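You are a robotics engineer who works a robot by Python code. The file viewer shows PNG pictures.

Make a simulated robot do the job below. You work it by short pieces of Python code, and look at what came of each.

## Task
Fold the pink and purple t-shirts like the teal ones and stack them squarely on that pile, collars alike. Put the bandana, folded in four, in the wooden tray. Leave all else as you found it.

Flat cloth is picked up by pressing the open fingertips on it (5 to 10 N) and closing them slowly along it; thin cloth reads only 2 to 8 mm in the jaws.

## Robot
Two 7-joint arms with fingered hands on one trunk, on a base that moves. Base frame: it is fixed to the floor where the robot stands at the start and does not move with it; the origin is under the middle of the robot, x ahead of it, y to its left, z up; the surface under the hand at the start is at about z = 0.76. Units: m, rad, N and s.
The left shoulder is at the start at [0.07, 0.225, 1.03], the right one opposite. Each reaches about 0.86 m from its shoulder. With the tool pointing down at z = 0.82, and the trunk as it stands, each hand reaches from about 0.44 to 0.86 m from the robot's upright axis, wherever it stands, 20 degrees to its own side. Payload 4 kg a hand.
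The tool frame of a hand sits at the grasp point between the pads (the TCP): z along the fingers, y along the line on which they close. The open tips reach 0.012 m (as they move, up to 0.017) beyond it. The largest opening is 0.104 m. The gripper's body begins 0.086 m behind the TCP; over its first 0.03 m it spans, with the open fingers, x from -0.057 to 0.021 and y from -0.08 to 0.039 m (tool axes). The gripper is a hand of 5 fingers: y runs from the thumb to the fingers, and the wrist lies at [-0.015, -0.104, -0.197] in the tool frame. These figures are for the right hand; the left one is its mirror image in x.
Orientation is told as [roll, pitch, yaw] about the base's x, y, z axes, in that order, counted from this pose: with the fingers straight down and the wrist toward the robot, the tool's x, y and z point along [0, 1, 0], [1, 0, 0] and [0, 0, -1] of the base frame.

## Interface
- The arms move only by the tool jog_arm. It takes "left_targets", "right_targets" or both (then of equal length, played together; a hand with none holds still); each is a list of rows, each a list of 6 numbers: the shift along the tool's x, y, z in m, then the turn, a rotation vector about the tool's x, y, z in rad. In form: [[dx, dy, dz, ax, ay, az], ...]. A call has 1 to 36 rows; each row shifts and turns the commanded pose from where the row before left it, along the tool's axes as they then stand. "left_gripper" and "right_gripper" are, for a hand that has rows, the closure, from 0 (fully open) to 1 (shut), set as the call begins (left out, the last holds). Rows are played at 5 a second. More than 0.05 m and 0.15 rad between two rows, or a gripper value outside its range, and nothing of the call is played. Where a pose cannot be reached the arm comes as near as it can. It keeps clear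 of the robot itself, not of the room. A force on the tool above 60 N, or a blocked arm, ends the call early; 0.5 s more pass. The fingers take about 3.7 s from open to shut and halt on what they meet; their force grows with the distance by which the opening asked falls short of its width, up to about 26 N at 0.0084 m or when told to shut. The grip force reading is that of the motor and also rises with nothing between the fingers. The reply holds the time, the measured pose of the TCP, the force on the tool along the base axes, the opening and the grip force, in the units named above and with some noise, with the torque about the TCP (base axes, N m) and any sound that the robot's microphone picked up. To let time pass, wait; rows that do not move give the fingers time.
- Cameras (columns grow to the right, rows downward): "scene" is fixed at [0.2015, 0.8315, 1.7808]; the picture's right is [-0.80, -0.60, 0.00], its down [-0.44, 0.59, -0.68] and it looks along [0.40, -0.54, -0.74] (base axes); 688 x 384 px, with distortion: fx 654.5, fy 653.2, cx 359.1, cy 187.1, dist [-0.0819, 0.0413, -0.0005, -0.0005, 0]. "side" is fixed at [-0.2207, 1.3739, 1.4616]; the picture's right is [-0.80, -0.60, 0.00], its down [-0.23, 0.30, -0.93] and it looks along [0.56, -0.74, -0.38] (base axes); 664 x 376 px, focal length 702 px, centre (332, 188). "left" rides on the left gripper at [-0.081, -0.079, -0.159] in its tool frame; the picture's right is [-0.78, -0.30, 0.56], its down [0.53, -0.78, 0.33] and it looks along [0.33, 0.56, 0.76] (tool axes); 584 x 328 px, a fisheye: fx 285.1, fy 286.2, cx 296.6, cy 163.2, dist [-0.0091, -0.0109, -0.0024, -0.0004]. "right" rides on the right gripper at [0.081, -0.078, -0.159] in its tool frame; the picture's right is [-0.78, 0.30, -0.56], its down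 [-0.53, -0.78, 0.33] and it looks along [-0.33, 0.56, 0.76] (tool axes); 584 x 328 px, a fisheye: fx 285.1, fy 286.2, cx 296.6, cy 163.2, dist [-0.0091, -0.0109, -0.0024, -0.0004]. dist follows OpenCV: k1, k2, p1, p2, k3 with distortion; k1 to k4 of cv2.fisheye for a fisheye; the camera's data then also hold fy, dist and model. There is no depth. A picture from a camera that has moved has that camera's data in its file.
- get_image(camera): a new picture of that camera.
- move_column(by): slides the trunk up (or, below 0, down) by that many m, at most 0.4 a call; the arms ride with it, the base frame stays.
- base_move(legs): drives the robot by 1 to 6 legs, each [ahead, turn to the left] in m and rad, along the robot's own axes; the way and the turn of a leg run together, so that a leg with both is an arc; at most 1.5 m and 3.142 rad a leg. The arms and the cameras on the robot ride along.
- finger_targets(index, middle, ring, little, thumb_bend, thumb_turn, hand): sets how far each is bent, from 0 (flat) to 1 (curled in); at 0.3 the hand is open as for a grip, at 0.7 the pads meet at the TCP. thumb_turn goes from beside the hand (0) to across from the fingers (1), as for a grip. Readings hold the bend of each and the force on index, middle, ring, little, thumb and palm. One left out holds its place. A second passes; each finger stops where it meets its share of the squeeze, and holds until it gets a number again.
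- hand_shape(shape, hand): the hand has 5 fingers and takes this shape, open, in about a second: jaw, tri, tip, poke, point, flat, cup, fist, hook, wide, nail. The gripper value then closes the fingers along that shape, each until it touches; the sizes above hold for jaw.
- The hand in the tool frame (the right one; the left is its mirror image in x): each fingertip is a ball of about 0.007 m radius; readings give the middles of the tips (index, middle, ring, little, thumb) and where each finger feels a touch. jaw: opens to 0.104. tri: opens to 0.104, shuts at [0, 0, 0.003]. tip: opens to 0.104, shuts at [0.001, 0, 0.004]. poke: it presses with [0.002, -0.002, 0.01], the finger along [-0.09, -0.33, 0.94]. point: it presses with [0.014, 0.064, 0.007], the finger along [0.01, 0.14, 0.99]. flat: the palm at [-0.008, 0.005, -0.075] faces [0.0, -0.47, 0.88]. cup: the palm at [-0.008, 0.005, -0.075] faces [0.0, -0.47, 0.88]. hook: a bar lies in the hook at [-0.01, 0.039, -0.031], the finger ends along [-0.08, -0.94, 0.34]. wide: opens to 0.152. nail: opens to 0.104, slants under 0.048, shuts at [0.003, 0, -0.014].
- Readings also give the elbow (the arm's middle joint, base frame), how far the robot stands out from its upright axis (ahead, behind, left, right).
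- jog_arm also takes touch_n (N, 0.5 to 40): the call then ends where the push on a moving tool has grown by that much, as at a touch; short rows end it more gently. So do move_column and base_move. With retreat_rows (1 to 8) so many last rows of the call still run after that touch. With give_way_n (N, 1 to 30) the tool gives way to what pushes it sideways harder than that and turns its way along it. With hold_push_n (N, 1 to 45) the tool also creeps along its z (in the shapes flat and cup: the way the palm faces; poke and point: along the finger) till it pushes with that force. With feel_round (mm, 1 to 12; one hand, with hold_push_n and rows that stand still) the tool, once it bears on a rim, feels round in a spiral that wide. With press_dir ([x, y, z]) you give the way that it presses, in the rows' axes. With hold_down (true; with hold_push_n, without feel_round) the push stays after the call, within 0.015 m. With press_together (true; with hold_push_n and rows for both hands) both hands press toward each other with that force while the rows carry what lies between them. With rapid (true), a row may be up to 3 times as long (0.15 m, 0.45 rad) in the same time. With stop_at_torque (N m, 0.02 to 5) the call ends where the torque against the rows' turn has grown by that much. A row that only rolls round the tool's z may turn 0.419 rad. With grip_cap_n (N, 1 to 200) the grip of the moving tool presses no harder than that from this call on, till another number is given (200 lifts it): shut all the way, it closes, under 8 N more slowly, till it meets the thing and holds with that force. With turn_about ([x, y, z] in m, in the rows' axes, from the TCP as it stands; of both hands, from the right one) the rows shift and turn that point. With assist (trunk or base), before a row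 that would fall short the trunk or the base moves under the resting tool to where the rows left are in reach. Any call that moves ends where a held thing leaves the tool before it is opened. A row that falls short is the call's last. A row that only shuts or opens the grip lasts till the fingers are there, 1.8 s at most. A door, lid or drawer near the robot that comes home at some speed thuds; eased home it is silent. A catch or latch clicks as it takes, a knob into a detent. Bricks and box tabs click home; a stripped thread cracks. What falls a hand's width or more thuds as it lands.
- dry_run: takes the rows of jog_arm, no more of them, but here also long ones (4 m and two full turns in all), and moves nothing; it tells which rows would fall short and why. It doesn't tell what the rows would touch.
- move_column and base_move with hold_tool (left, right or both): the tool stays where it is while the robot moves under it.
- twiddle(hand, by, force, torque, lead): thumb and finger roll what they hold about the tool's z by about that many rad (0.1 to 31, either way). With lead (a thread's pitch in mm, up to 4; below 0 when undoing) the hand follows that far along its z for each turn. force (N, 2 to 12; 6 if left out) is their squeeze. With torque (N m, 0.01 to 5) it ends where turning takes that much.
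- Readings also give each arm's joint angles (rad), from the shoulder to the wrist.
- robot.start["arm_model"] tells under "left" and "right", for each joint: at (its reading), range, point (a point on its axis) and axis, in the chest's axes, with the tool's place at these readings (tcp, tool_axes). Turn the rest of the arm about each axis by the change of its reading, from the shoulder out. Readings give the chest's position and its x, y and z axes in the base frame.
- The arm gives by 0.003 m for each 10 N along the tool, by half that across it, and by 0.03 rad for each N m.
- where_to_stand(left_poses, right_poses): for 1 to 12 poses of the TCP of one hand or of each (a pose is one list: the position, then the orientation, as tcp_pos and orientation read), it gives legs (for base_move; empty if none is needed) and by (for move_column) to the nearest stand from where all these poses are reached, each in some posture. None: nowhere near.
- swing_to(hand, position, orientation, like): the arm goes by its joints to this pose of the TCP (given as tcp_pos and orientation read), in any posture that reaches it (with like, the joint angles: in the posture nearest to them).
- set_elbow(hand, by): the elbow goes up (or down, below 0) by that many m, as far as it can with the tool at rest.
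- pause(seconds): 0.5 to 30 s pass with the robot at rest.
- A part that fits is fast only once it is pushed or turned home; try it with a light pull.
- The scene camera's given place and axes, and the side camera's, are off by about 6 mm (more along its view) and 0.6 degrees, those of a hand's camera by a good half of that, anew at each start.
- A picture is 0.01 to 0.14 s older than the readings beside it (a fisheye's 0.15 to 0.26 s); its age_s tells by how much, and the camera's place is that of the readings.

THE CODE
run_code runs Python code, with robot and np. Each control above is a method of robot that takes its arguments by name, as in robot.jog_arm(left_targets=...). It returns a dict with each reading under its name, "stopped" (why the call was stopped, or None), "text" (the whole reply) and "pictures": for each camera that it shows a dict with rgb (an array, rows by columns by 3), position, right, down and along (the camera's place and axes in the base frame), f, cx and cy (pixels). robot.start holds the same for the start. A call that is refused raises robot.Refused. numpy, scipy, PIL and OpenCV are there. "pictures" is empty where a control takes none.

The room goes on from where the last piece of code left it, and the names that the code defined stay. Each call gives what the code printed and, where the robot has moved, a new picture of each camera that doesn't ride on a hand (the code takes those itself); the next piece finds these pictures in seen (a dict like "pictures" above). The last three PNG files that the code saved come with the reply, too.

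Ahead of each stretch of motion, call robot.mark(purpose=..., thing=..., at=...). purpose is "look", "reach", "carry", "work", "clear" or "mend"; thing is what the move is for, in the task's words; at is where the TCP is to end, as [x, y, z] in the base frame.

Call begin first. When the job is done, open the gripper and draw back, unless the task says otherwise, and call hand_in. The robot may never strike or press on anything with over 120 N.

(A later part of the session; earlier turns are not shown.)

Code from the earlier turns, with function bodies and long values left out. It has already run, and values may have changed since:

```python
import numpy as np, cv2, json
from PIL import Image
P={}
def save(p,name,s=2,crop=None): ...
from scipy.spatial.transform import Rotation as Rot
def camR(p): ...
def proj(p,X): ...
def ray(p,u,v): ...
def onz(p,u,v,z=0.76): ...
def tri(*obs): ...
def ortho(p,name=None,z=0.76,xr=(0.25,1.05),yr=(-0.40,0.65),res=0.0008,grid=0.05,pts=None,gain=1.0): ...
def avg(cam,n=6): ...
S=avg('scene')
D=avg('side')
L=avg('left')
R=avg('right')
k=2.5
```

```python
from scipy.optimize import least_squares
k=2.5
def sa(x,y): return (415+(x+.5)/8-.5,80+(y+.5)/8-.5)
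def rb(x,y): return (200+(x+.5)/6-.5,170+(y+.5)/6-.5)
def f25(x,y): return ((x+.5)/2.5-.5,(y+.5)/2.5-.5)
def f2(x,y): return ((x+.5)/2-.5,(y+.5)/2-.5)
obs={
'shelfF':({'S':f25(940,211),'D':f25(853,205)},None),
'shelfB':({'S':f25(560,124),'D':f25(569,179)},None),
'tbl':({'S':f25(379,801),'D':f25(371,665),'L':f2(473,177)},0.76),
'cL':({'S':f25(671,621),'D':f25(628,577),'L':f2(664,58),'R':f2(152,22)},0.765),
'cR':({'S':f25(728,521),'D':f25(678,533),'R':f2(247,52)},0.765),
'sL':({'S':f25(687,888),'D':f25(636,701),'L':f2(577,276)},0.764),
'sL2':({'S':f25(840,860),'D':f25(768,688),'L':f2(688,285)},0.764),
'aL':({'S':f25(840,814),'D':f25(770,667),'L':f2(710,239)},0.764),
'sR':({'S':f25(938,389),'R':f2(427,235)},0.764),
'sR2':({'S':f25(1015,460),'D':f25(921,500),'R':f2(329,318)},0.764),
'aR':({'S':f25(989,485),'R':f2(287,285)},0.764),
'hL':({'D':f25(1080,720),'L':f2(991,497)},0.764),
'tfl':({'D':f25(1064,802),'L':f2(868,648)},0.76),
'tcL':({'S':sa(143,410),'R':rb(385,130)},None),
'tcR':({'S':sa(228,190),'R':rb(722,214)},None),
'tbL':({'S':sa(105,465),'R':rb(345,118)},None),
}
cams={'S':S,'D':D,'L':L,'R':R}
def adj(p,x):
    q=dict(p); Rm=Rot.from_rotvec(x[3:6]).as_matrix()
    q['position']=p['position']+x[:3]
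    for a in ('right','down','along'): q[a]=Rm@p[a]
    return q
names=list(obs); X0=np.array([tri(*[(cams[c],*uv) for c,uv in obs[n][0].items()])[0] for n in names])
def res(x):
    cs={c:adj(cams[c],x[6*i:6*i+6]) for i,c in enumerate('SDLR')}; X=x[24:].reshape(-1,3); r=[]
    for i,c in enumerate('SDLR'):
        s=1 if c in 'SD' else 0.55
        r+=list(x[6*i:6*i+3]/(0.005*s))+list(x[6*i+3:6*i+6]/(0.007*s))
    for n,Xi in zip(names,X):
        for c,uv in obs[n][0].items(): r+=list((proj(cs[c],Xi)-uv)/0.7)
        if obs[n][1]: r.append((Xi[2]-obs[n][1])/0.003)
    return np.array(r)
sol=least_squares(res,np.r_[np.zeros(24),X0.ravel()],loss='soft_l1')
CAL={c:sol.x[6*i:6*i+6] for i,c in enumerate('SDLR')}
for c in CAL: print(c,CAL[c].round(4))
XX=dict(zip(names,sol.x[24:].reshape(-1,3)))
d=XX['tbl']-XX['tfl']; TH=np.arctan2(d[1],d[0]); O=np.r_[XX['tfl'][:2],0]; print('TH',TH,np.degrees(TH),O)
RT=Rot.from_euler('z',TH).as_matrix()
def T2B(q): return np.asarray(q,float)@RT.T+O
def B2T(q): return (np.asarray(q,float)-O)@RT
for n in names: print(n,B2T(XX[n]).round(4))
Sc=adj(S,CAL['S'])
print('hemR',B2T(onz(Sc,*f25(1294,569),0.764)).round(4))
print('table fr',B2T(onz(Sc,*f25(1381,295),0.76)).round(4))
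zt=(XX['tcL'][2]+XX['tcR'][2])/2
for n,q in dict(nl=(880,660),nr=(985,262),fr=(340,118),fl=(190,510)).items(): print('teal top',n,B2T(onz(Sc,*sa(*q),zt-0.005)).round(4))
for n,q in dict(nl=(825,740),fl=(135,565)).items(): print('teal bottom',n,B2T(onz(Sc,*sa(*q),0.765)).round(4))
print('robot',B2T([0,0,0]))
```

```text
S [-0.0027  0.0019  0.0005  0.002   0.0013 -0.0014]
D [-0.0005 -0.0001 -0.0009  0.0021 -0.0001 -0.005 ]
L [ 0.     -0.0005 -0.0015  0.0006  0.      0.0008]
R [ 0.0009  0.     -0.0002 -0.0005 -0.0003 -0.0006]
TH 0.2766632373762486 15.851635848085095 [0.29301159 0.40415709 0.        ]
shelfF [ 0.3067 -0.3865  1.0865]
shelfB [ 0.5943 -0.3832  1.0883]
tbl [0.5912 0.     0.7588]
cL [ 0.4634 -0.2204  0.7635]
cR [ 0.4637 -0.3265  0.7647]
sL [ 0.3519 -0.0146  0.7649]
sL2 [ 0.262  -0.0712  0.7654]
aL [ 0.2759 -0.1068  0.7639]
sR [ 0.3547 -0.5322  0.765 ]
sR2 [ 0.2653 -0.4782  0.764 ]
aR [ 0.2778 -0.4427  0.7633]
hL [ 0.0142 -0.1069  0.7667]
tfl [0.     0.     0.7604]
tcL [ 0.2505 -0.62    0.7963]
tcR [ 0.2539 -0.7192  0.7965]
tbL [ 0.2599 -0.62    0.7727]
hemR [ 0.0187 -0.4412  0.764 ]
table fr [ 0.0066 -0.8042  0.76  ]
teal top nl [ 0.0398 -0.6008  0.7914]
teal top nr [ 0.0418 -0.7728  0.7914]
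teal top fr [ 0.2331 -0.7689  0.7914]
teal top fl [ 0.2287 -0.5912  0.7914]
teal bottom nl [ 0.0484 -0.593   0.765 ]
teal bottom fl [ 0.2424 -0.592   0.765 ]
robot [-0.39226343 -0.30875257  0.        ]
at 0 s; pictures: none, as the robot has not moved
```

```python
AM=robot.start['arm_model']
R0=np.array([[0,1,0],[1,0,0],[0,0,-1.]]).T
def o2R(o): return Rot.from_euler('xyz',o).as_matrix()@R0
def R2o(Rm): return Rot.from_matrix(Rm@R0.T).as_euler('xyz')
def fk(h,q):
    m=AM[h]; Rm=np.eye(3); t=np.zeros(3); pts=[]; axs=[]
    for i in range(7):
        p=np.array(m['point'][i]); a=np.array(m['axis'][i]); a=a/np.linalg.norm(a)
        pts.append(Rm@p+t); axs.append(Rm@a)
        Ri=Rot.from_rotvec(a*(q[i]-m['at'][i])).as_matrix()
        t=Rm@(p-Ri@p)+t; Rm=Rm@Ri
    return Rm@np.array(m['tcp'])+t, Rm@np.array(m['tool_axes']).T, np.array(pts), np.array(axs)
def ik(h,pos,Rm,q0,iters=80):
    q=np.array(q0,float); rg=np.array(AM[h]['range']); lo=rg[:,0]+0.03; hi=rg[:,1]-0.03; mid=(lo+hi)/2
    for it in range(iters):
        p,Rc,pts,axs=fk(h,q)
        e=np.r_[pos-p,0.3*Rot.from_matrix(Rm@Rc.T).as_rotvec()]
        if np.linalg.norm(e)<3e-4: break
        J=np.vstack([np.cross(axs,p-pts).T,0.3*axs.T])
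        free=np.ones(7,bool)
        for _ in range(3):
            Jf=J*free; dq=Jf.T@np.linalg.solve(Jf@Jf.T+4e-4*np.eye(6),e)
            bad=((q+dq>hi)&(q>=hi-1e-6))|((q+dq<lo)&(q<=lo+1e-6))
            if not (bad&free).any(): break
            free&=~bad
        s=min(1,0.3/(np.abs(dq).max()+1e-9)); q=np.clip(q+dq*s,lo,hi)
    return q,np.linalg.norm(e),pts
def RtT(yaw=0,tilt=0,side=0,lean=(0,0)):
    """tool rotation in table frame (deg). tilt>0: fingers point toward tool +y. lean=(toward +u, toward +v) of finger direction"""
    Rm=Rot.from_euler('z',yaw,degrees=True).as_matrix()@Rot.from_euler('y',-tilt,degrees=True).as_matrix()@Rot.from_euler('x',side,degrees=True).as_matrix()@R0
    return Rot.from_rotvec(np.radians([lean[1],-lean[0],0])).as_matrix()@Rm
QS={h:np.array(AM[h]['at']) for h in AM}
def test(h,stand,poses,q0=None):
    # stand=(u,v,heading deg,chest z) in table frame
    Rs=Rot.from_euler('z',stand[2],degrees=True).as_matrix(); c=np.array([stand[0],stand[1],stand[3]])
    q=QS[h] if q0 is None else q0
    for p,Rm in poses:
        q,e,pts=ik(h,Rs.T@(np.array(p)-c),Rs.T@Rm,q)
        print(h,np.round(p,3),'err %.4f'%e,'q',q.round(2),'elbow',(Rs@pts[3]+c).round(2),'wrist',(Rs@pts[5]+c).round(2))
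for st in [(-0.30,-0.28,0,1.13),(-0.33,-0.28,0,1.13)]:
    print(st)
    test('left',st,[((0.32,-0.05,0.77),RtT(-60)),((0.32,-0.05,0.77),RtT(-90)),((0.32,-0.19,0.90),RtT(-90)),((0.32,-0.33,0.78),RtT(-90,30)),((0.04,-0.43,0.77),RtT(-90)),((0.04,-0.28,0.78),RtT(-90,-20))])
    test('right',st,[((0.04,-0.12,0.77),RtT(90)),((0.04,-0.27,0.78),RtT(90,-20)),((0.32,-0.50,0.77),RtT(60)),((0.32,-0.50,0.77),RtT(90)),((0.32,-0.22,0.78),RtT(90,30))])
```

```text
(-0.3, -0.28, 0, 1.13)
left [ 0.32 -0.05  0.77] err 0.0000 q [ 0.78  0.59 -0.62  1.23  1.28 -1.24 -0.82] elbow [-0.02  0.12  0.94] wrist [0.28 0.05 0.97]
left [ 0.32 -0.05  0.77] err 0.0000 q [ 0.97  0.47 -0.69  0.86  1.45 -1.51 -1.44] elbow [0.03 0.08 0.97] wrist [0.33 0.05 0.97]
left [ 0.32 -0.19  0.9 ] err 0.0000 q [ 1.13  0.32 -0.74  1.1   1.41 -1.58 -1.  ] elbow [0.06 0.04 1.01] wrist [ 0.33 -0.09  1.1 ]
left [ 0.32 -0.33  0.78] err 0.0002 q [ 0.9   0.04 -0.57  0.68  1.63 -1.25 -1.51] elbow [ 0.04 -0.05  0.94] wrist [ 0.33 -0.14  0.9 ]
left [ 0.04 -0.43  0.77] err 0.0000 q [ 0.62  0.08 -1.13  1.82  0.8  -1.33 -0.25] elbow [-0.03 -0.05  0.87] wrist [ 0.05 -0.33  0.97]
left [ 0.04 -0.28  0.78] err 0.0000 q [ 0.7   0.32 -1.11  2.04  0.9  -1.68 -0.19] elbow [-0.02  0.03  0.89] wrist [ 0.05 -0.25  1.  ]
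right [ 0.04 -0.12  0.77] err 0.0000 q [ 0.94  0.15 -1.46  1.79  0.96 -1.06 -0.01] elbow [ 0.04 -0.53  0.94] wrist [ 0.05 -0.22  0.97]
right [ 0.04 -0.27  0.78] err 0.0000 q [ 1.07  0.38 -1.49  2.02  1.09 -1.37  0.03] elbow [ 0.04 -0.61  0.98] wrist [ 0.06 -0.3   1.  ]
right [ 0.32 -0.5   0.77] err 0.0001 q [ 1.05  0.74 -1.19  1.24  1.64 -0.95 -0.76] elbow [-0.   -0.71  1.01] wrist [ 0.28 -0.6   0.97]
right [ 0.32 -0.5   0.77] err 0.0001 q [ 1.12  0.56 -1.17  0.88  1.83 -1.32 -1.43] elbow [ 0.03 -0.67  1.01] wrist [ 0.34 -0.6   0.97]
right [ 0.32 -0.22  0.78] err 0.0001 q [ 1.    0.11 -0.99  0.66  2.05 -1.1  -1.56] elbow [ 0.05 -0.53  0.96] wrist [ 0.33 -0.41  0.9 ]
(-0.33, -0.28, 0, 1.13)
left [ 0.32 -0.05  0.77] err 0.0000 q [ 0.87  0.52 -0.64  1.05  1.29 -1.24 -0.9 ] elbow [-0.03  0.1   0.95] wrist [0.28 0.05 0.97]
left [ 0.32 -0.05  0.77] err 0.0003 q [ 1.1   0.36 -0.71  0.56  1.43 -1.51 -1.59] elbow [0.03 0.05 1.  ] wrist [0.33 0.05 0.97]
left [ 0.32 -0.19  0.9 ] err 0.0001 q [ 1.21  0.24 -0.74  0.87  1.4  -1.57 -1.12] elbow [0.05 0.01 1.03] wrist [ 0.33 -0.09  1.1 ]
left [ 0.32 -0.33  0.78] err 0.0025 q [ 1.15 -0.1  -0.51  0.13  1.67 -1.29 -1.8 ] elbow [ 0.05 -0.1   1.01] wrist [ 0.33 -0.14  0.9 ]
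left [ 0.04 -0.43  0.77] err 0.1899 q [ 1.12 -0.37 -1.57  0.06  2.23 -1.31 -1.45] elbow [ 0.01 -0.19  1.  ] wrist [ 0.27 -0.31  0.87]
left [ 0.04 -0.28  0.78] err 0.2060 q [ 1.21 -0.37 -1.57  0.06  1.78 -1.53 -1.18] elbow [ 0.02 -0.19  1.02] wrist [ 0.29 -0.31  0.92]
right [ 0.04 -0.12  0.77] err 0.0000 q [ 0.96  0.14 -1.43  1.7   1.04 -1.04 -0.1 ] elbow [ 0.01 -0.53  0.94] wrist [ 0.05 -0.22  0.97]
right [ 0.04 -0.27  0.78] err 0.0000 q [ 1.09  0.38 -1.47  1.93  1.14 -1.35 -0.06] elbow [ 0.02 -0.61  0.99] wrist [ 0.06 -0.3   1.  ]
right [ 0.32 -0.5   0.77] err 0.0002 q [ 1.08  0.64 -1.16  1.06  1.65 -1.   -0.85] elbow [-0.01 -0.69  1.01] wrist [ 0.28 -0.6   0.97]
right [ 0.32 -0.5   0.77] err 0.0000 q [ 1.19  0.42 -1.14  0.58  1.81 -1.38 -1.57] elbow [ 0.03 -0.62  1.02] wrist [ 0.34 -0.6   0.97]
right [ 0.32 -0.22  0.78] err 0.0038 q [ 1.16 -0.1  -0.9   0.13  2.06 -1.25 -1.8 ] elbow [ 0.04 -0.46  1.01] wrist [ 0.33 -0.41  0.9 ]
at 0 s; pictures: none, as the robot has not moved
```

```python
from scipy.interpolate import PchipInterpolator, CubicSpline
from scipy.spatial.transform import RotationSpline, Slerp
ST=dict(robot.start)
def upd(r):
    global ST
    ST={**ST,**{k:v for k,v in r.items() if k!='pictures'}}; return r
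def cur(h): return B2T(ST[h+'_tcp_pos']), RT.T@o2R(ST[h+'_orientation'])
def status(extra=False):
    print('t',ST['clock'],'stopped',ST['stopped'],'base',B2T(list(ST['robot x, y, heading'][:2])+[0])[:2].round(3),'hd %.1f'%np.degrees(ST['robot x, y, heading'][2]-TH),'chest z',ST['chest position'][2])
    for h in ('left','right'):
        p,Rm=cur(h)
        print(' ',h,p.round(4),'rpy',np.degrees(R2o(Rm)).round(0),'F',(np.array(ST[h+'_wrist_force'])@RT).round(1),'open',ST[h+'_opening'],'grip',ST[h+'_grasp_force'],'ff',ST[h+'_finger forces'],'elb',B2T(ST[h+'_elbow']).round(2))
        if extra: print('     q',ST[h+'_joint angles'],'tips',ST[h+'_fingertips'])
def rows_of(h,poses,start=None):
    p,Rm=cur(h) if start is None else start; out=[]
    for q,Q in poses:
        out.append([float(x) for x in np.r_[Rm.T@(np.array(q)-p),Rot.from_matrix(Rm.T@Q).as_rotvec()]]); p,Rm=np.array(q,float),Q
    return out
def curve(start,wps,n,ease=True,ts=None):
    Pp=np.array([start[0]]+[w[0] for w in wps],float); Rs=Rot.from_matrix([start[1]]+[w[1] for w in wps])
    if ts is None:
        d=np.maximum(np.linalg.norm(np.diff(Pp,axis=0),axis=1),(Rs[:-1].inv()*Rs[1:]).magnitude()/3)+1e-4
        t=np.r_[0,np.cumsum(d)]; t/=t[-1]
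    else: t=np.r_[0,ts]/ts[-1]
    s=np.arange(1,n+1)/n
    if ease: s=0.5*s+0.5*(0.5-0.5*np.cos(np.pi*s))
    s=np.clip(s,0,1)
    pp=PchipInterpolator(t,Pp)(s); rr=Slerp(t,Rs)(s).as_matrix()
    return list(zip(pp,rr))
def fits(rows,step,rot): 
    a=np.array(rows); return np.linalg.norm(a[:,:3],axis=1).max()<=step and np.linalg.norm(a[:,3:],axis=1).max()<=rot
def plan(L=None,R=None,step=0.04,rot=0.13,nmin=1,ease=True,ts=None,starts=None):
    W={h:w for h,w in (('left',L),('right',R)) if w is not None}
    st={h:(cur(h) if starts is None else starts[h]) for h in W}
    for n in range(nmin,150):
        C={h:curve(st[h],W[h],n,ease,ts) for h in W}
        if all(fits(rows_of(h,C[h],st[h]),step,rot) for h in W): return C
    raise Exception('too long')
def spheres(h,p,Rm):
    s=1 if h=='right' else -1
    loc=[((-0.015,-0.104,-0.197),0.05),((-0.015,-0.065,-0.145),0.048),((-0.015,-0.03,-0.105),0.045),((-0.015,0.01,-0.085),0.042),((-0.015,0.04,-0.045),0.035),((0.081,-0.079,-0.159),0.028),((0.04,-0.075,-0.155),0.02),((0,-0.04,-0.06),0.025)]
    return [(np.array(p)+Rm@(np.array(c)*[s,1,1]),r) for c,r in loc]
def boxd(c,lo,hi): return np.linalg.norm(np.maximum(0,np.maximum(np.array(lo)-c,c-np.array(hi))))
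def clear(C):
    out={}
    for h in C:
        sp=[x for p,Rm in C[h] for x in spheres(h,p,Rm)]
        out[h]=dict(shelf=round(min(boxd(c,(0.305,-1.6,1.066),(0.6,-0.384,1.09))-r for c,r in sp),3),wall=round(min(0.595-c[0]-r for c,r in sp),3),table=round(min(boxd(c,(0,-1.6,0.72),(0.6,0,0.76))-r for c,r in sp),3))
    if len(C)==2:
        out['hands']=round(min(np.linalg.norm(c1-c2)-r1-r2 for a,b in zip(C['left'],C['right']) for c1,r1 in spheres('left',*a) for c2,r2 in spheres('right',*b)),3)
    return out
def dry(C):
    kw={h+'_targets':rows_of(h,C[h])[:36] for h in C}
    return robot.dry_run(**kw)['text']
def clo(w): return float(np.clip(1-w/0.104,0,1))
def play(C,lg=None,rg=None,quiet=False,**kw):
    rows={h:rows_of(h,C[h]) for h in C}; n=len(next(iter(rows.values())))
    for i in range(0,n,36):
        a={h+'_targets':rows[h][i:i+36] for h in rows}
        if lg is not None and i==0: a['left_gripper']=lg
        if rg is not None and i==0: a['right_gripper']=rg
        r=upd(robot.jog_arm(**a,**kw))
        if r['stopped']: break
    if not quiet: status()
    return r
def mark(purpose,thing,at): robot.mark(purpose=purpose,thing=thing,at=[float(x) for x in T2B(at)])
def pic(c,n=1):
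    p=avg(c,n)
    if c=='scene': p=adj(p,CAL['S'])
    if c=='side': p=adj(p,CAL['D'])
    q=dict(p); q['position']=B2T(p['position'])
    for a in ('right','down','along'): q[a]=p[a]@RT
    return q
def top(p,name,z=0.765,ur=(-0.05,0.62),vr=(-0.85,0.05),res=0.0007,**kw): return ortho(p,name,z,ur,vr,res,**kw)
mark('reach','pink t-shirt',(0.05,-0.13,0.80))
r=upd(robot.move_column(by=0.10)); status()
r=upd(robot.base_move(legs=[[0.104,float(TH+0.003)]],hold_tool='right')); status(True); print(r['text'])
```

```text
t 1.8 stopped None base [-0.392 -0.312] hd -16.0 chest z 1.1305
  left [ 0.1209 -0.0146  1.0444] rpy [  0.   0. -16.] F [-0.3 -0.3  0.5] open 0.1037 grip 0.1 ff [0.1, 0.0, 0.1, 0.1, 0.0, 0.0] elb [-0.15  0.18  1.03]
  right [ 0.1658 -0.5578  1.076 ] rpy [ -0.   0. -16.] F [ 0.3  1.1 -0.3] open 0.1037 grip 0.1 ff [0.1, 0.1, 0.1, 0.0, 0.1, 0.1] elb [-0.12 -0.74  1.11]
t 5.1 stopped None base [-0.289 -0.321] hd 0.5 chest z 1.1313
  left [0.1232 0.1016 1.0455] rpy [ 0. -0.  0.] F [-0.1  0.1  0.9] open 0.1037 grip 0.0 ff [0.1, 0.0, 0.1, 0.0, 0.0, 0.0] elb [-0.19  0.22  1.03]
     q [0.164, 1.222, 0.503, 2.157, 1.307, -1.733, 0.393] tips [[-0.0064, 0.0578, 0.0033], [0.0115, 0.0591, 0.0037], [0.028, 0.0608, 0.0003], [0.0423, 0.0574, -0.0191], [-0.0001, -0.0591, 0.0027]]
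  right [ 0.167  -0.557   1.0769] rpy [ -0.   0. -16.] F [0.1 0.4 0.4] open 0.1037 grip 0.0 ff [0.0, 0.1, 0.0, 0.0, 0.0, 0.0] elb [-0.01 -0.8   1.12]
     q [1.457, 0.935, -0.887, 2.244, 1.189, -2.012, 1.311] tips [[0.0058, 0.0576, 0.0028], [-0.0116, 0.0592, 0.0037], [-0.0282, 0.0586, -0.0005], [-0.043, 0.0571, -0.0188], [0.0005, -0.0591, 0.0015]]
clock: 5.1
left_tcp_pos: [0.3838, 0.5356, 1.0455]
left_orientation: [0.003, -0.002, 0.279]
left_wrist_force: [-0.1, 0.1, 0.9]
left_ft_torque: [0.19, 0.0, 0.01]
left_opening: 0.1037
left_grasp_force: 0.0
left_shape: jaw
left_bend: [0.3, 0.3, 0.3, 0.3, 0.3, 0.97]
left_finger forces: [0.1, 0.0, 0.1, 0.0, 0.0, 0.0]
left_fingertips: [[-0.0064, 0.0578, 0.0033], [0.0115, 0.0591, 0.0037], [0.028, 0.0608, 0.0003], [0.0423, 0.0574, -0.0191], [-0.0001, -0.0591, 0.0027]]
left_joint angles: [0.164, 1.222, 0.503, 2.157, 1.307, -1.733, 0.393]
left_elbow: [0.055, 0.561, 1.032]
right_tcp_pos: [0.6058, -0.086, 1.0769]
right_orientation: [-0.005, 0.0, 0.003]
right_wrist_force: [0.0, 0.4, 0.4]
right_ft_torque: [-0.03, 0.01, -0.01]
right_opening: 0.1037
right_grasp_force: 0.0
right_shape: jaw
right_bend: [0.3, 0.3, 0.3, 0.3, 0.3, 0.97]
right_finger forces: [0.0, 0.1, 0.0, 0.0, 0.0, 0.0]
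right_fingertips: [[0.0058, 0.0576, 0.0028], [-0.0116, 0.0592, 0.0037], [-0.0282, 0.0586, -0.0005], [-0.043, 0.0571, -0.0188], [0.0005, -0.0591, 0.0015]]
right_joint angles: [1.457, 0.935, -0.887, 2.244, 1.189, -2.012, 1.311]
right_elbow: [0.5051, -0.37, 1.12]
trunk travel left (down, up): [-0.626, 0.314]
robot x, y, heading: [0.1029, 0.0169, 0.285]
stands out: [0.53, 0.27, 0.61, 0.56]
chest position: [0.1043, 0.0147, 1.1313]
chest axes: [[0.9606, 0.2779, -0.0002], [-0.2779, 0.9606, 0.0], [0.0002, 0.0001, 1.0]]
at 5 s; pictures: scene, side
```

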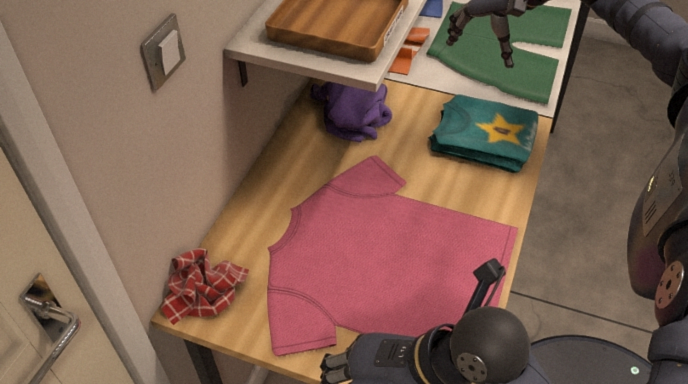

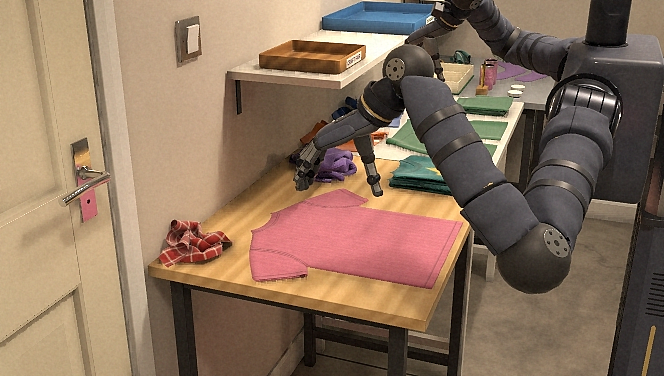

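```python
Rp1=pic('right',3); top(Rp1,'r0.png',z=0.80)
C=plan(L=[((0.26,0.0,0.90),RtT(-55)),((0.325,-0.062,0.80),RtT(-85))],R=[((0.08,-0.28,0.90),RtT(55)),((0.042,-0.139,0.80),RtT(90))])
print(len(C['left']),clear(C)); t=dry(C); print(t)
```

```text
19 {'left': {'shelf': np.float64(0.32), 'wall': np.float64(0.212), 'table': np.float64(0.05)}, 'right': {'shelf': np.float64(0.074), 'wall': np.float64(0.361), 'table': np.float64(0.05)}, 'hands': np.float64(0.169)}
every row is in reach
left fingertips at the last pose, as now bent (base frame): [[0.637, 0.377, 0.797], [0.653, 0.382, 0.796], [0.67, 0.387, 0.8], [0.683, 0.395, 0.819], [0.601, 0.488, 0.798]]
right fingertips at the last pose, as now bent (base frame): [[0.349, 0.336, 0.797], [0.365, 0.342, 0.796], [0.382, 0.346, 0.8], [0.397, 0.349, 0.819], [0.387, 0.225, 0.798]]
at 5 s; pictures: scene, side, r0.png
```

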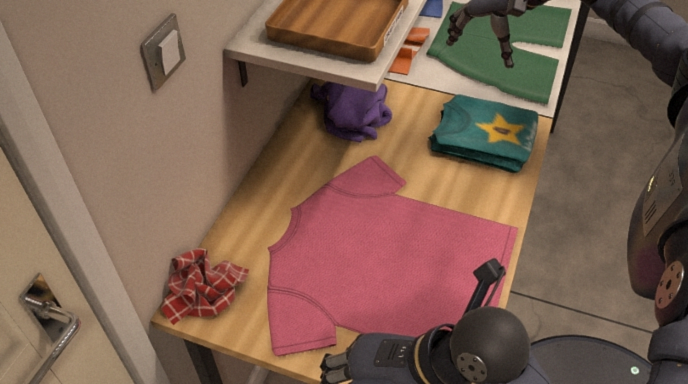

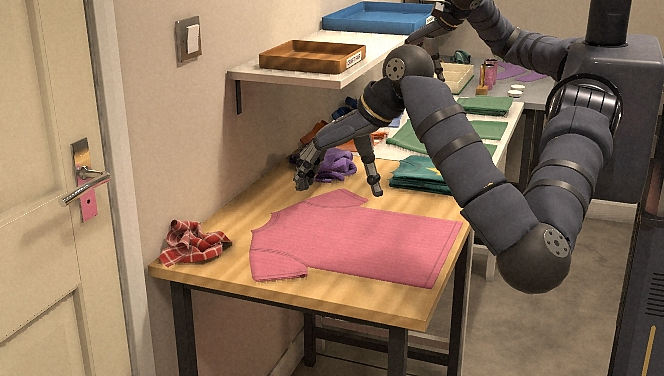

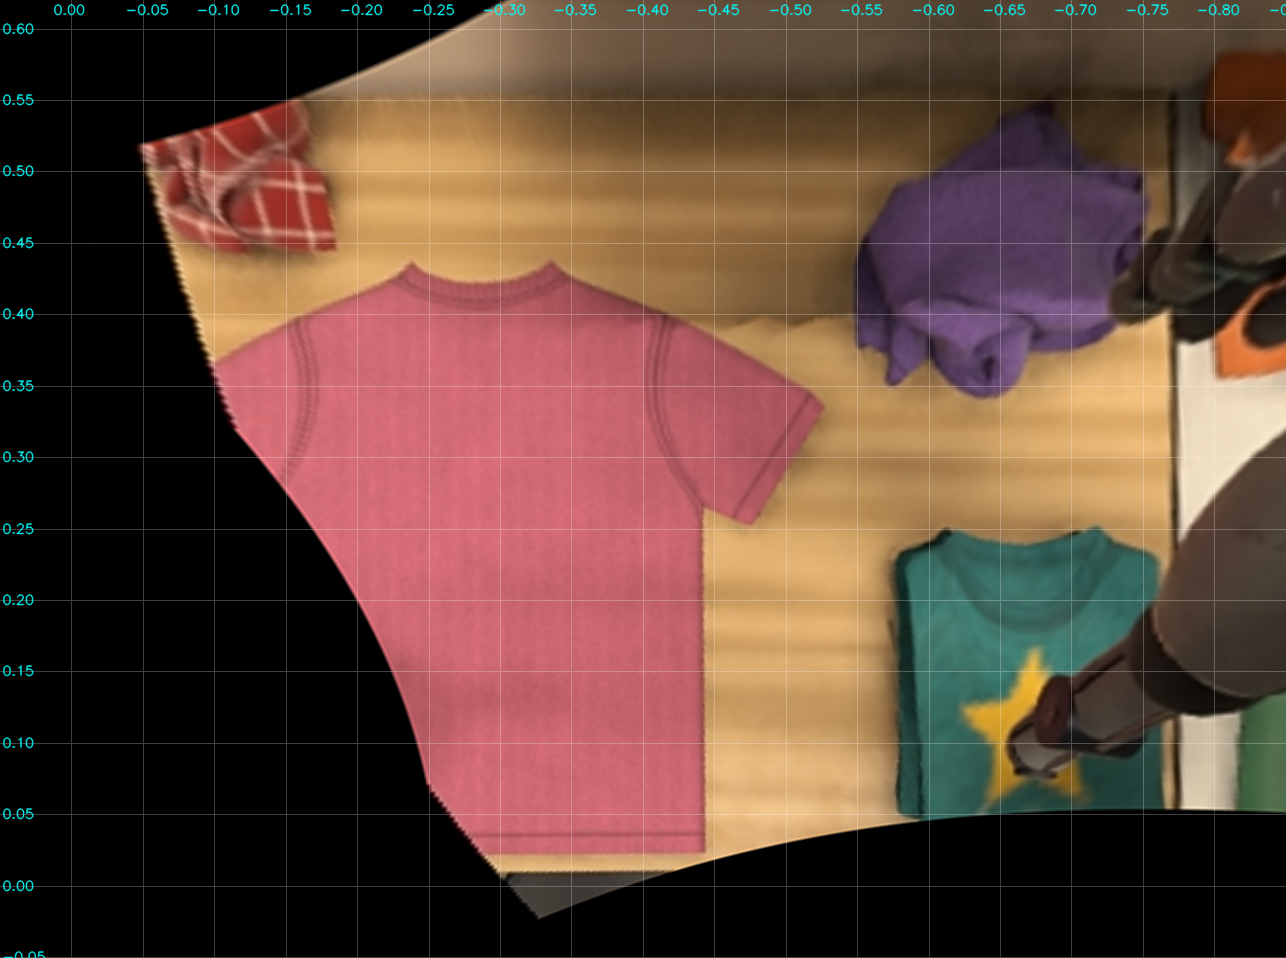

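```python
mark('reach','pink t-shirt',(0.325,-0.062,0.775))
play(C,lg=clo(0.04),rg=clo(0.04)); status(True)
def tips(h):
    p,Rm=cur(h); return p+np.array(ST[h+'_fingertips'])@Rm.T
print(tips('left').round(3),tips('right').round(3))
Lp=pic('left'); Rp=pic('right')
a=top(Lp,None,ur=(0.15,0.5),vr=(-0.25,0.05),res=0.0005,pts=tips('left')); b=top(Rp,None,ur=(-0.1,0.25),vr=(-0.3,0.0),res=0.0005,pts=tips('right'))
def hcat(ims,name):
    H=max(i.shape[0] for i in ims); Image.fromarray(np.hstack([np.pad(i,((0,H-i.shape[0]),(0,4),(0,0))) for i in ims])).save(name)
def vcat(ims,name):
    W=max(i.shape[1] for i in ims); Image.fromarray(np.vstack([np.pad(i,((0,4),(0,W-i.shape[1]),(0,0))) for i in ims])).save(name)
def up(p,s=2,crop=None):
    im=p['rgb']
    if crop is not None: im=im[crop[1]:crop[3],crop[0]:crop[2]]
    return cv2.resize(np.ascontiguousarray(im),None,fx=s,fy=s,interpolation=cv2.INTER_CUBIC)
hcat([a,b],'a.png'); vcat([up(Lp),up(Rp)],'b.png')
```

```text
t 9.4 stopped None base [-0.289 -0.321] hd 0.5 chest z 1.1321
  left [ 0.3247 -0.062   0.8001] rpy [  0.  -0. -85.] F [-1.1  0.2  1.1] open 0.0397 grip 0.0 ff [0.1, 0.0, 0.0, 0.0, 0.0, 0.0] elb [0.02 0.06 0.97]
  right [ 0.0416 -0.1385  0.8   ] rpy [ 0.  0. 90.] F [-0.9 -1.2  0.9] open 0.0386 grip 0.1 ff [0.1, 0.1, 0.0, 0.0, 0.1, 0.0] elb [ 0.09 -0.55  1.  ]
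t 9.4 stopped None base [-0.289 -0.321] hd 0.5 chest z 1.1321
  left [ 0.3247 -0.062   0.8001] rpy [  0.  -0. -85.] F [-1.1  0.2  1.1] open 0.0397 grip 0.0 ff [0.1, 0.0, 0.0, 0.0, 0.0, 0.0] elb [0.02 0.06 0.97]
     q [0.92, 0.532, -0.565, 0.988, 1.398, -1.56, -1.339] tips [[-0.0059, 0.0272, 0.0042], [0.0113, 0.0276, 0.0037], [0.0275, 0.0285, 0.0], [0.0418, 0.0299, -0.0122], [-0.0006, -0.0272, 0.0032]]
  right [ 0.0416 -0.1385  0.8   ] rpy [ 0.  0. 90.] F [-0.9 -1.2  0.9] open 0.0386 grip 0.1 ff [0.1, 0.1, 0.0, 0.0, 0.1, 0.0] elb [ 0.09 -0.55  1.  ]
     q [1.166, 0.077, -1.616, 1.789, 1.051, -0.953, 0.183] tips [[0.0057, 0.0266, 0.0038], [-0.0106, 0.0271, 0.0039], [-0.0273, 0.0277, -0.0004], [-0.0425, 0.0295, -0.0122], [0.0003, -0.0286, 0.0037]]
[[ 0.321 -0.09   0.796]
 [ 0.338 -0.089  0.796]
 [ 0.355 -0.088  0.8  ]
 [ 0.369 -0.088  0.812]
 [ 0.322 -0.035  0.797]] [[ 0.036 -0.112  0.796]
 [ 0.052 -0.111  0.796]
 [ 0.069 -0.111  0.8  ]
 [ 0.084 -0.109  0.812]
 [ 0.041 -0.167  0.796]]
at 9 s; pictures: scene, side, a.png, b.png
```

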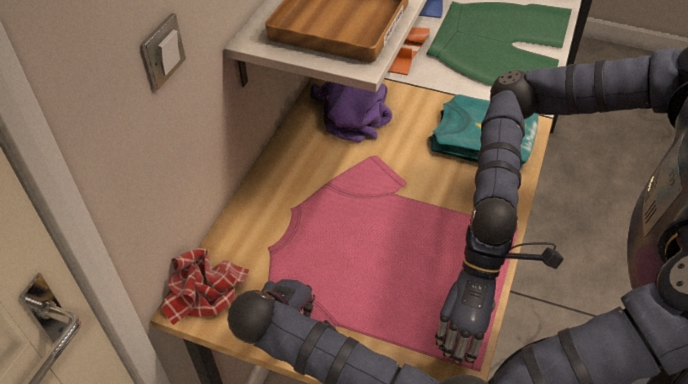

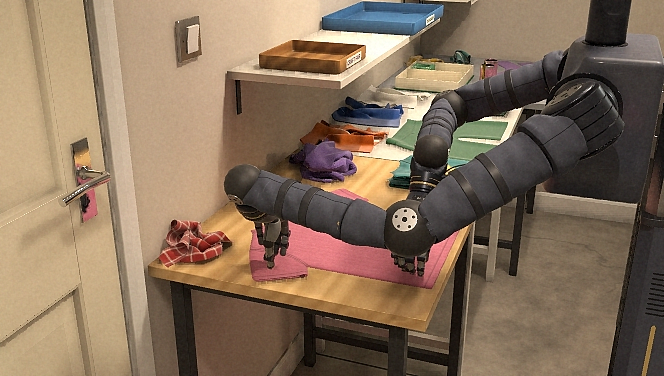

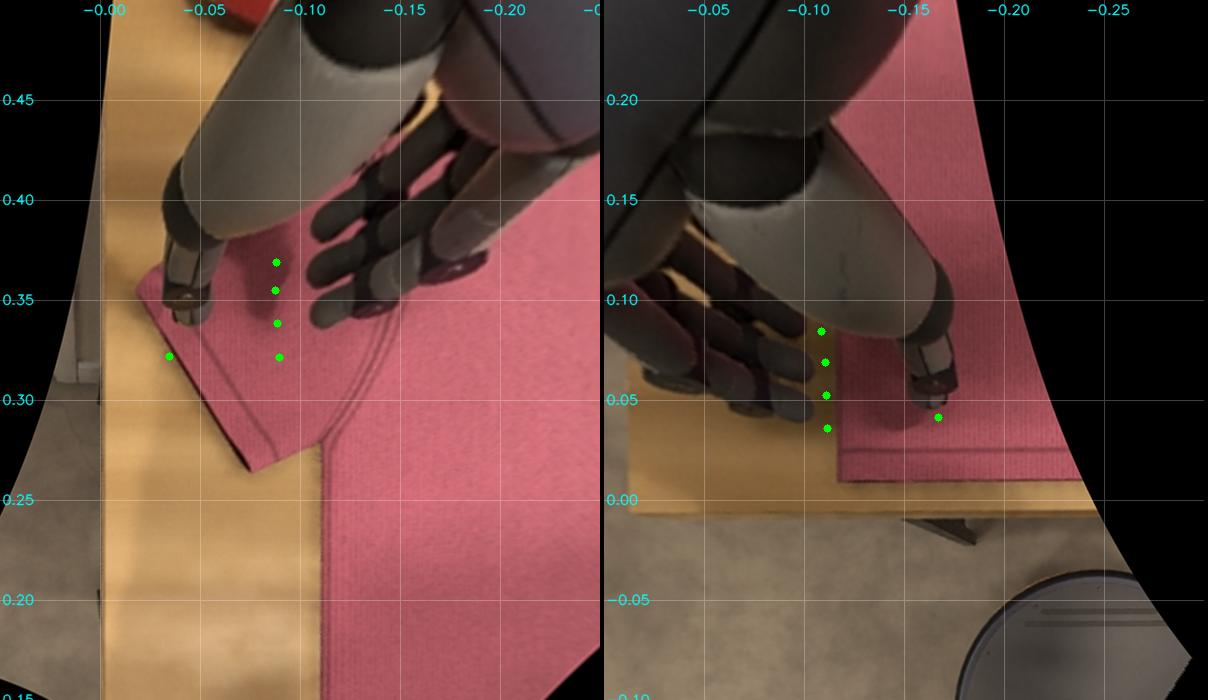

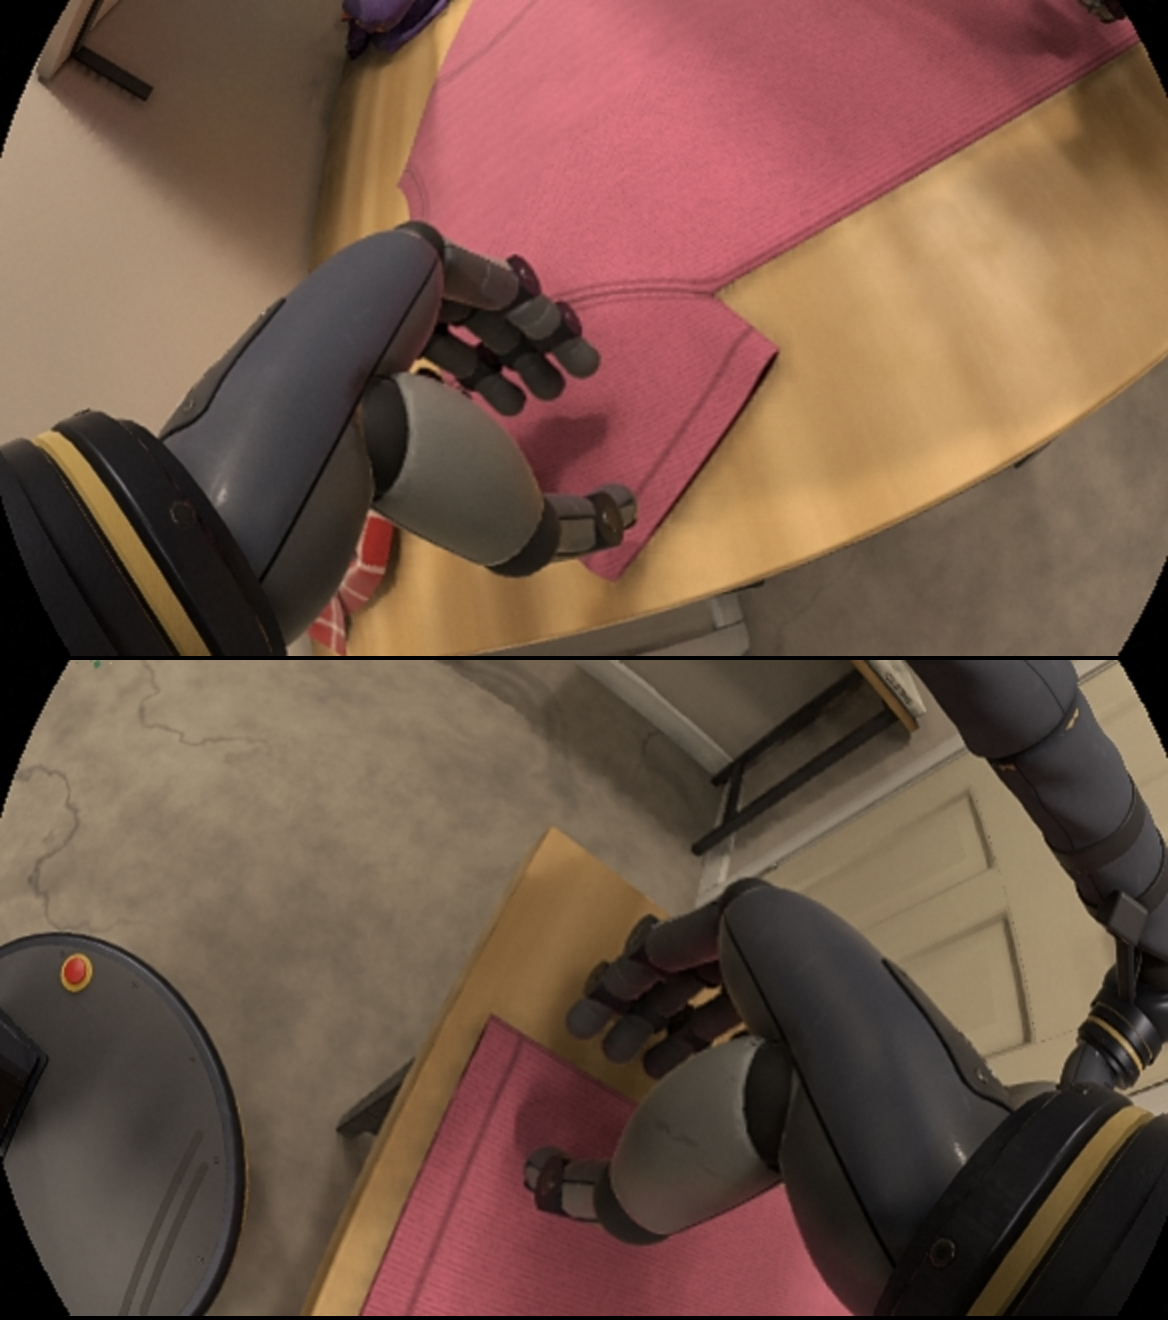

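```python
def still(hs,n): return {h+'_targets':[[0.]*6]*n for h in hs}
def press(hs,N=7,n=5,**kw):
    r=upd(robot.jog_arm(**still(hs,n),hold_push_n=N,**kw)); status(); return r
def pinch(shift,N=7,n=7,extra=3,**kw):
    a={}
    for h,d in shift.items():
        p,Rm=cur(h); s=Rm.T@np.array(d,float)/n
        a[h+'_targets']=[[float(x) for x in s]+[0,0,0]]*n+[[0.]*6]*extra; a[h+'_gripper']=1.0
    r=upd(robot.jog_arm(**a,hold_push_n=N,**kw)); status(); return r
def hands(name='b.png',s=2):
    global Lp,Rp
    Lp=pic('left'); Rp=pic('right'); vcat([up(Lp,s),up(Rp,s)],name)
play(plan(L=[((0.325,-0.070,0.778),RtT(-85))],R=[((0.04,-0.146,0.778),RtT(90))],step=0.015),quiet=True)
r=press(['left','right'],7,5)
r=pinch({'left':(0,-0.018,0),'right':(0,-0.018,0)}); print(r['text'])
hands()
```

```text
t 11.4 stopped None base [-0.289 -0.321] hd 0.5 chest z 1.1322
  left [ 0.3248 -0.0705  0.7742] rpy [  0.   0. -85.] F [-0.1 -0.9  7.4] open 0.04 grip 0.1 ff [0.0, 0.0, 0.0, 0.1, 0.1, 0.0] elb [0.02 0.05 0.96]
  right [ 0.0395 -0.146   0.7732] rpy [ 0. -0. 90.] F [-0.3  1.1  6.9] open 0.0389 grip 0.1 ff [0.1, 0.0, 0.0, 0.0, 0.0, 0.0] elb [ 0.08 -0.56  0.98]
t 14.0 stopped None base [-0.289 -0.321] hd 0.5 chest z 1.1321
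  left [ 0.3249 -0.0883  0.775 ] rpy [ -0.   0. -85.] F [-1.   0.9  6.2] open 0.0 grip 25.5 ff [0.0, 0.0, 0.0, 0.0, 0.1, 0.1] elb [0.02 0.05 0.96]
  right [ 0.0393 -0.1641  0.774 ] rpy [-0. -0. 90.] F [0.3 0.8 5.6] open 0.0 grip 26.1 ff [0.0, 0.0, 0.0, 0.0, 0.1, 0.0] elb [ 0.08 -0.58  0.99]
clock: 14.0
left_tcp_pos: [0.6297, 0.408, 0.775]
left_orientation: [-0.002, 0.004, -1.206]
left_wrist_force: [-1.2, 0.6, 6.2]
left_mean force: [-1.13, 0.96, 7.22]
left_ft_torque: [0.07, -0.14, -0.02]
left_opening: 0.0
left_grasp_force: 25.5
left_shape: jaw
left_bend: [0.68, 0.71, 0.72, 0.72, 0.7, 1.0]
left_finger forces: [0.0, 0.0, 0.0, 0.0, 0.1, 0.1]
left_fingertips: [[-0.0057, 0.0044, 0.0059], [0.0112, 0.0037, 0.0037], [0.0268, 0.0, 0.0017], [0.0432, 0.0023, -0.0117], [0.0, -0.0071, 0.0034]]
left_joint angles: [0.895, 0.48, -0.585, 0.967, 1.365, -1.511, -1.333]
left_elbow: [0.303, 0.455, 0.959]
right_tcp_pos: [0.3756, 0.257, 0.774]
right_orientation: [-0.002, -0.004, 1.843]
right_wrist_force: [0.1, 0.9, 5.6]
right_mean force: [-0.43, 1.71, 7.02]
right_ft_torque: [-0.31, 0.16, 0.15]
right_opening: 0.0
right_grasp_force: 26.1
right_shape: jaw
right_bend: [0.7, 0.7, 0.72, 0.72, 0.7, 1.0]
right_finger forces: [0.0, 0.0, 0.0, 0.0, 0.1, 0.0]
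right_fingertips: [[0.006, 0.0026, 0.0033], [-0.0144, 0.0038, 0.0037], [-0.0282, 0.001, -0.0004], [-0.0418, 0.0012, -0.0122], [-0.0031, -0.0102, 0.0042]]
right_joint angles: [1.114, 0.157, -1.648, 1.834, 0.991, -0.911, 0.175]
right_elbow: [0.526, -0.131, 0.986]
left joints allow a turn about the tool's z of: [0.524, -2.793]
right joints allow a turn about the tool's z of: [1.571, -1.745]
trunk travel left (down, up): [-0.626, 0.314]
robot x, y, heading: [0.1029, 0.0169, 0.285]
stands out: [0.68, 0.27, 0.44, 0.31]
chest position: [0.103, 0.0143, 1.1321]
chest axes: [[0.9607, 0.2775, 0.0011], [-0.2775, 0.9607, 0.0], [-0.0011, -0.0004, 1.0]]
at 14 s; pictures: scene, side, b.png
```

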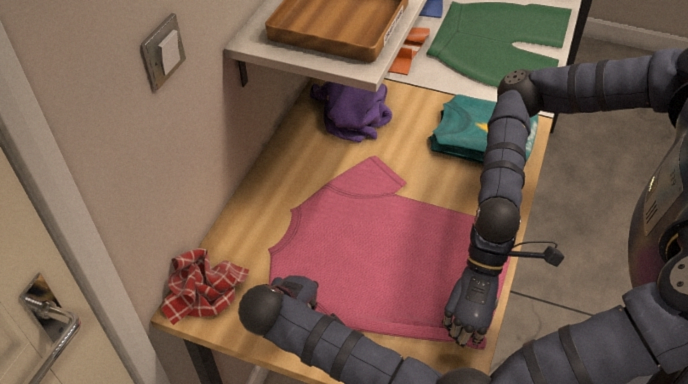

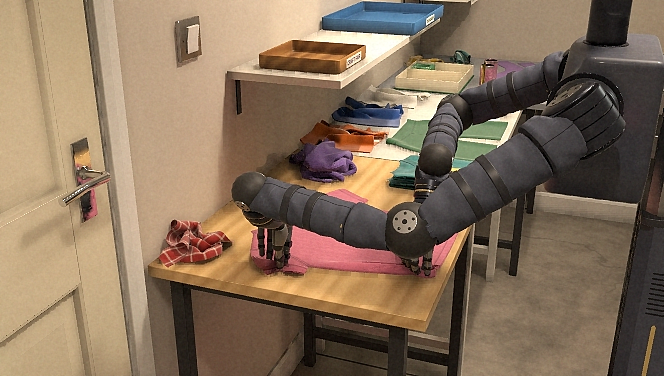

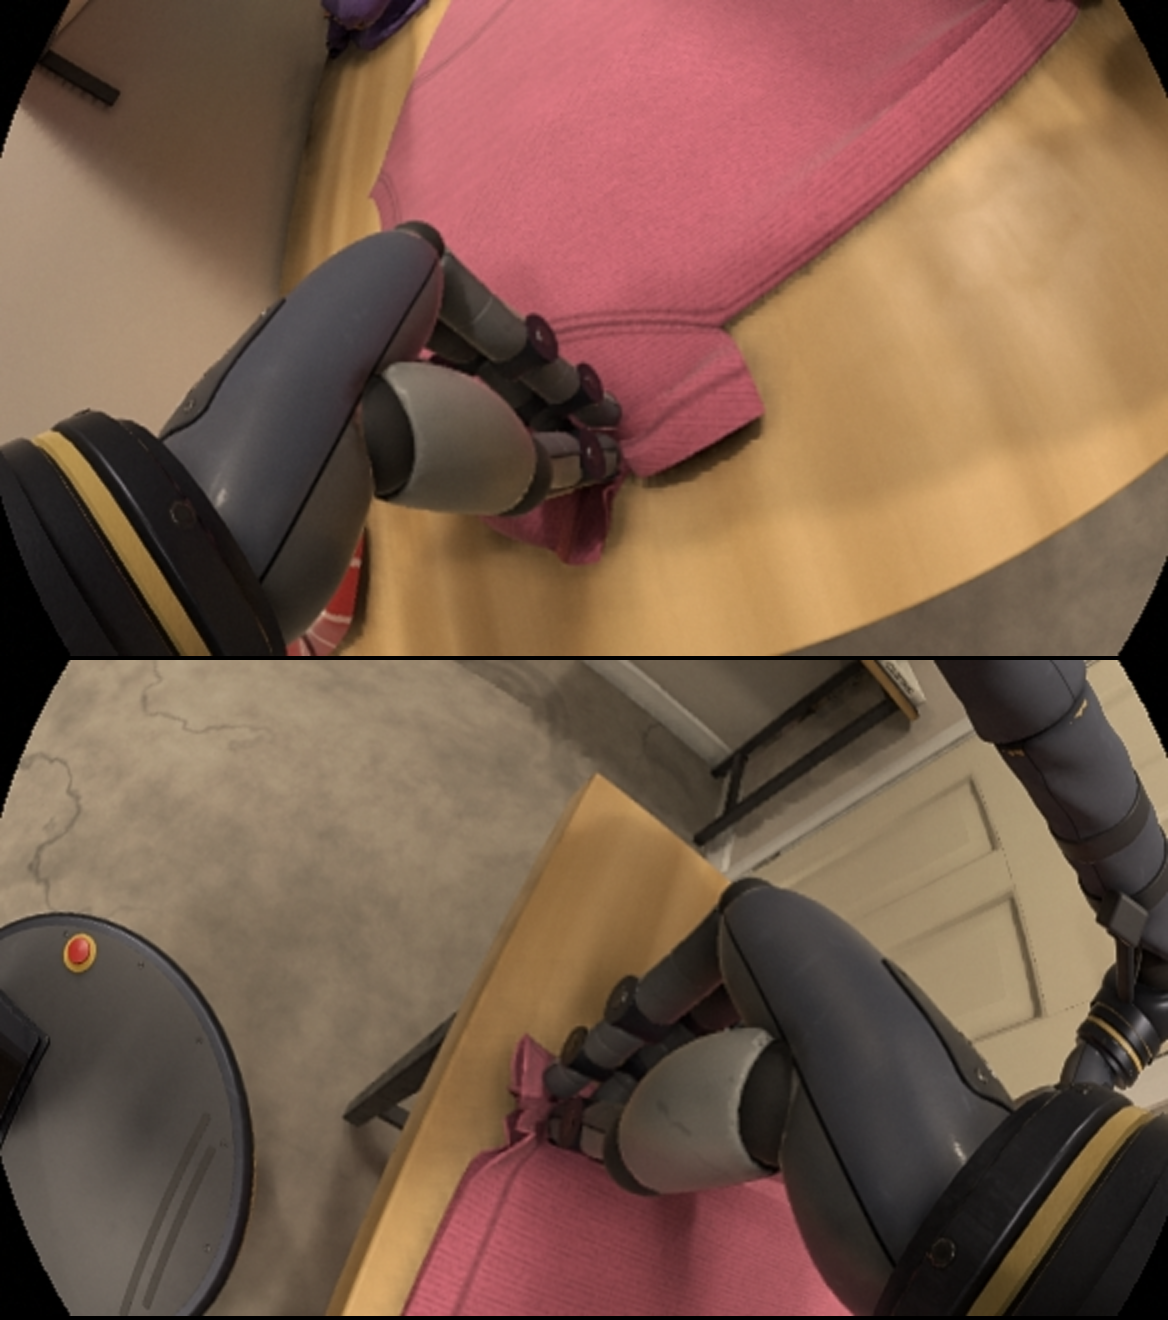

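```python
mark('work','pink t-shirt',(0.325,-0.30,0.79))
play(plan(L=[((0.325,-0.115,0.835),RtT(-88))],R=[((0.04,-0.178,0.803),RtT(90))],step=0.015))
hands(); Dp=pic('side'); Sp=pic('scene'); vcat([up(Dp,4,(220,180,500,310)),up(Sp,4,(260,230,540,384))],'a.png')
```

```text
t 15.7 stopped None base [-0.289 -0.321] hd 0.5 chest z 1.1321
  left [ 0.3247 -0.1147  0.8307] rpy [ -0.  -0. -88.] F [ 0.7 -0.8  1. ] open 0.0 grip 26.2 ff [0.0, 0.0, 0.0, 0.0, 0.0, 0.1] elb [0.04 0.04 0.97]
  right [ 0.0408 -0.1783  0.8003] rpy [-0. -0. 90.] F [ 0.1  1.6 -0.1] open 0.0 grip 25.7 ff [0.0, 0.0, 0.0, 0.0, 0.0, 0.1] elb [ 0.08 -0.59  1.  ]
at 16 s; pictures: scene, side, b.png, a.png
```

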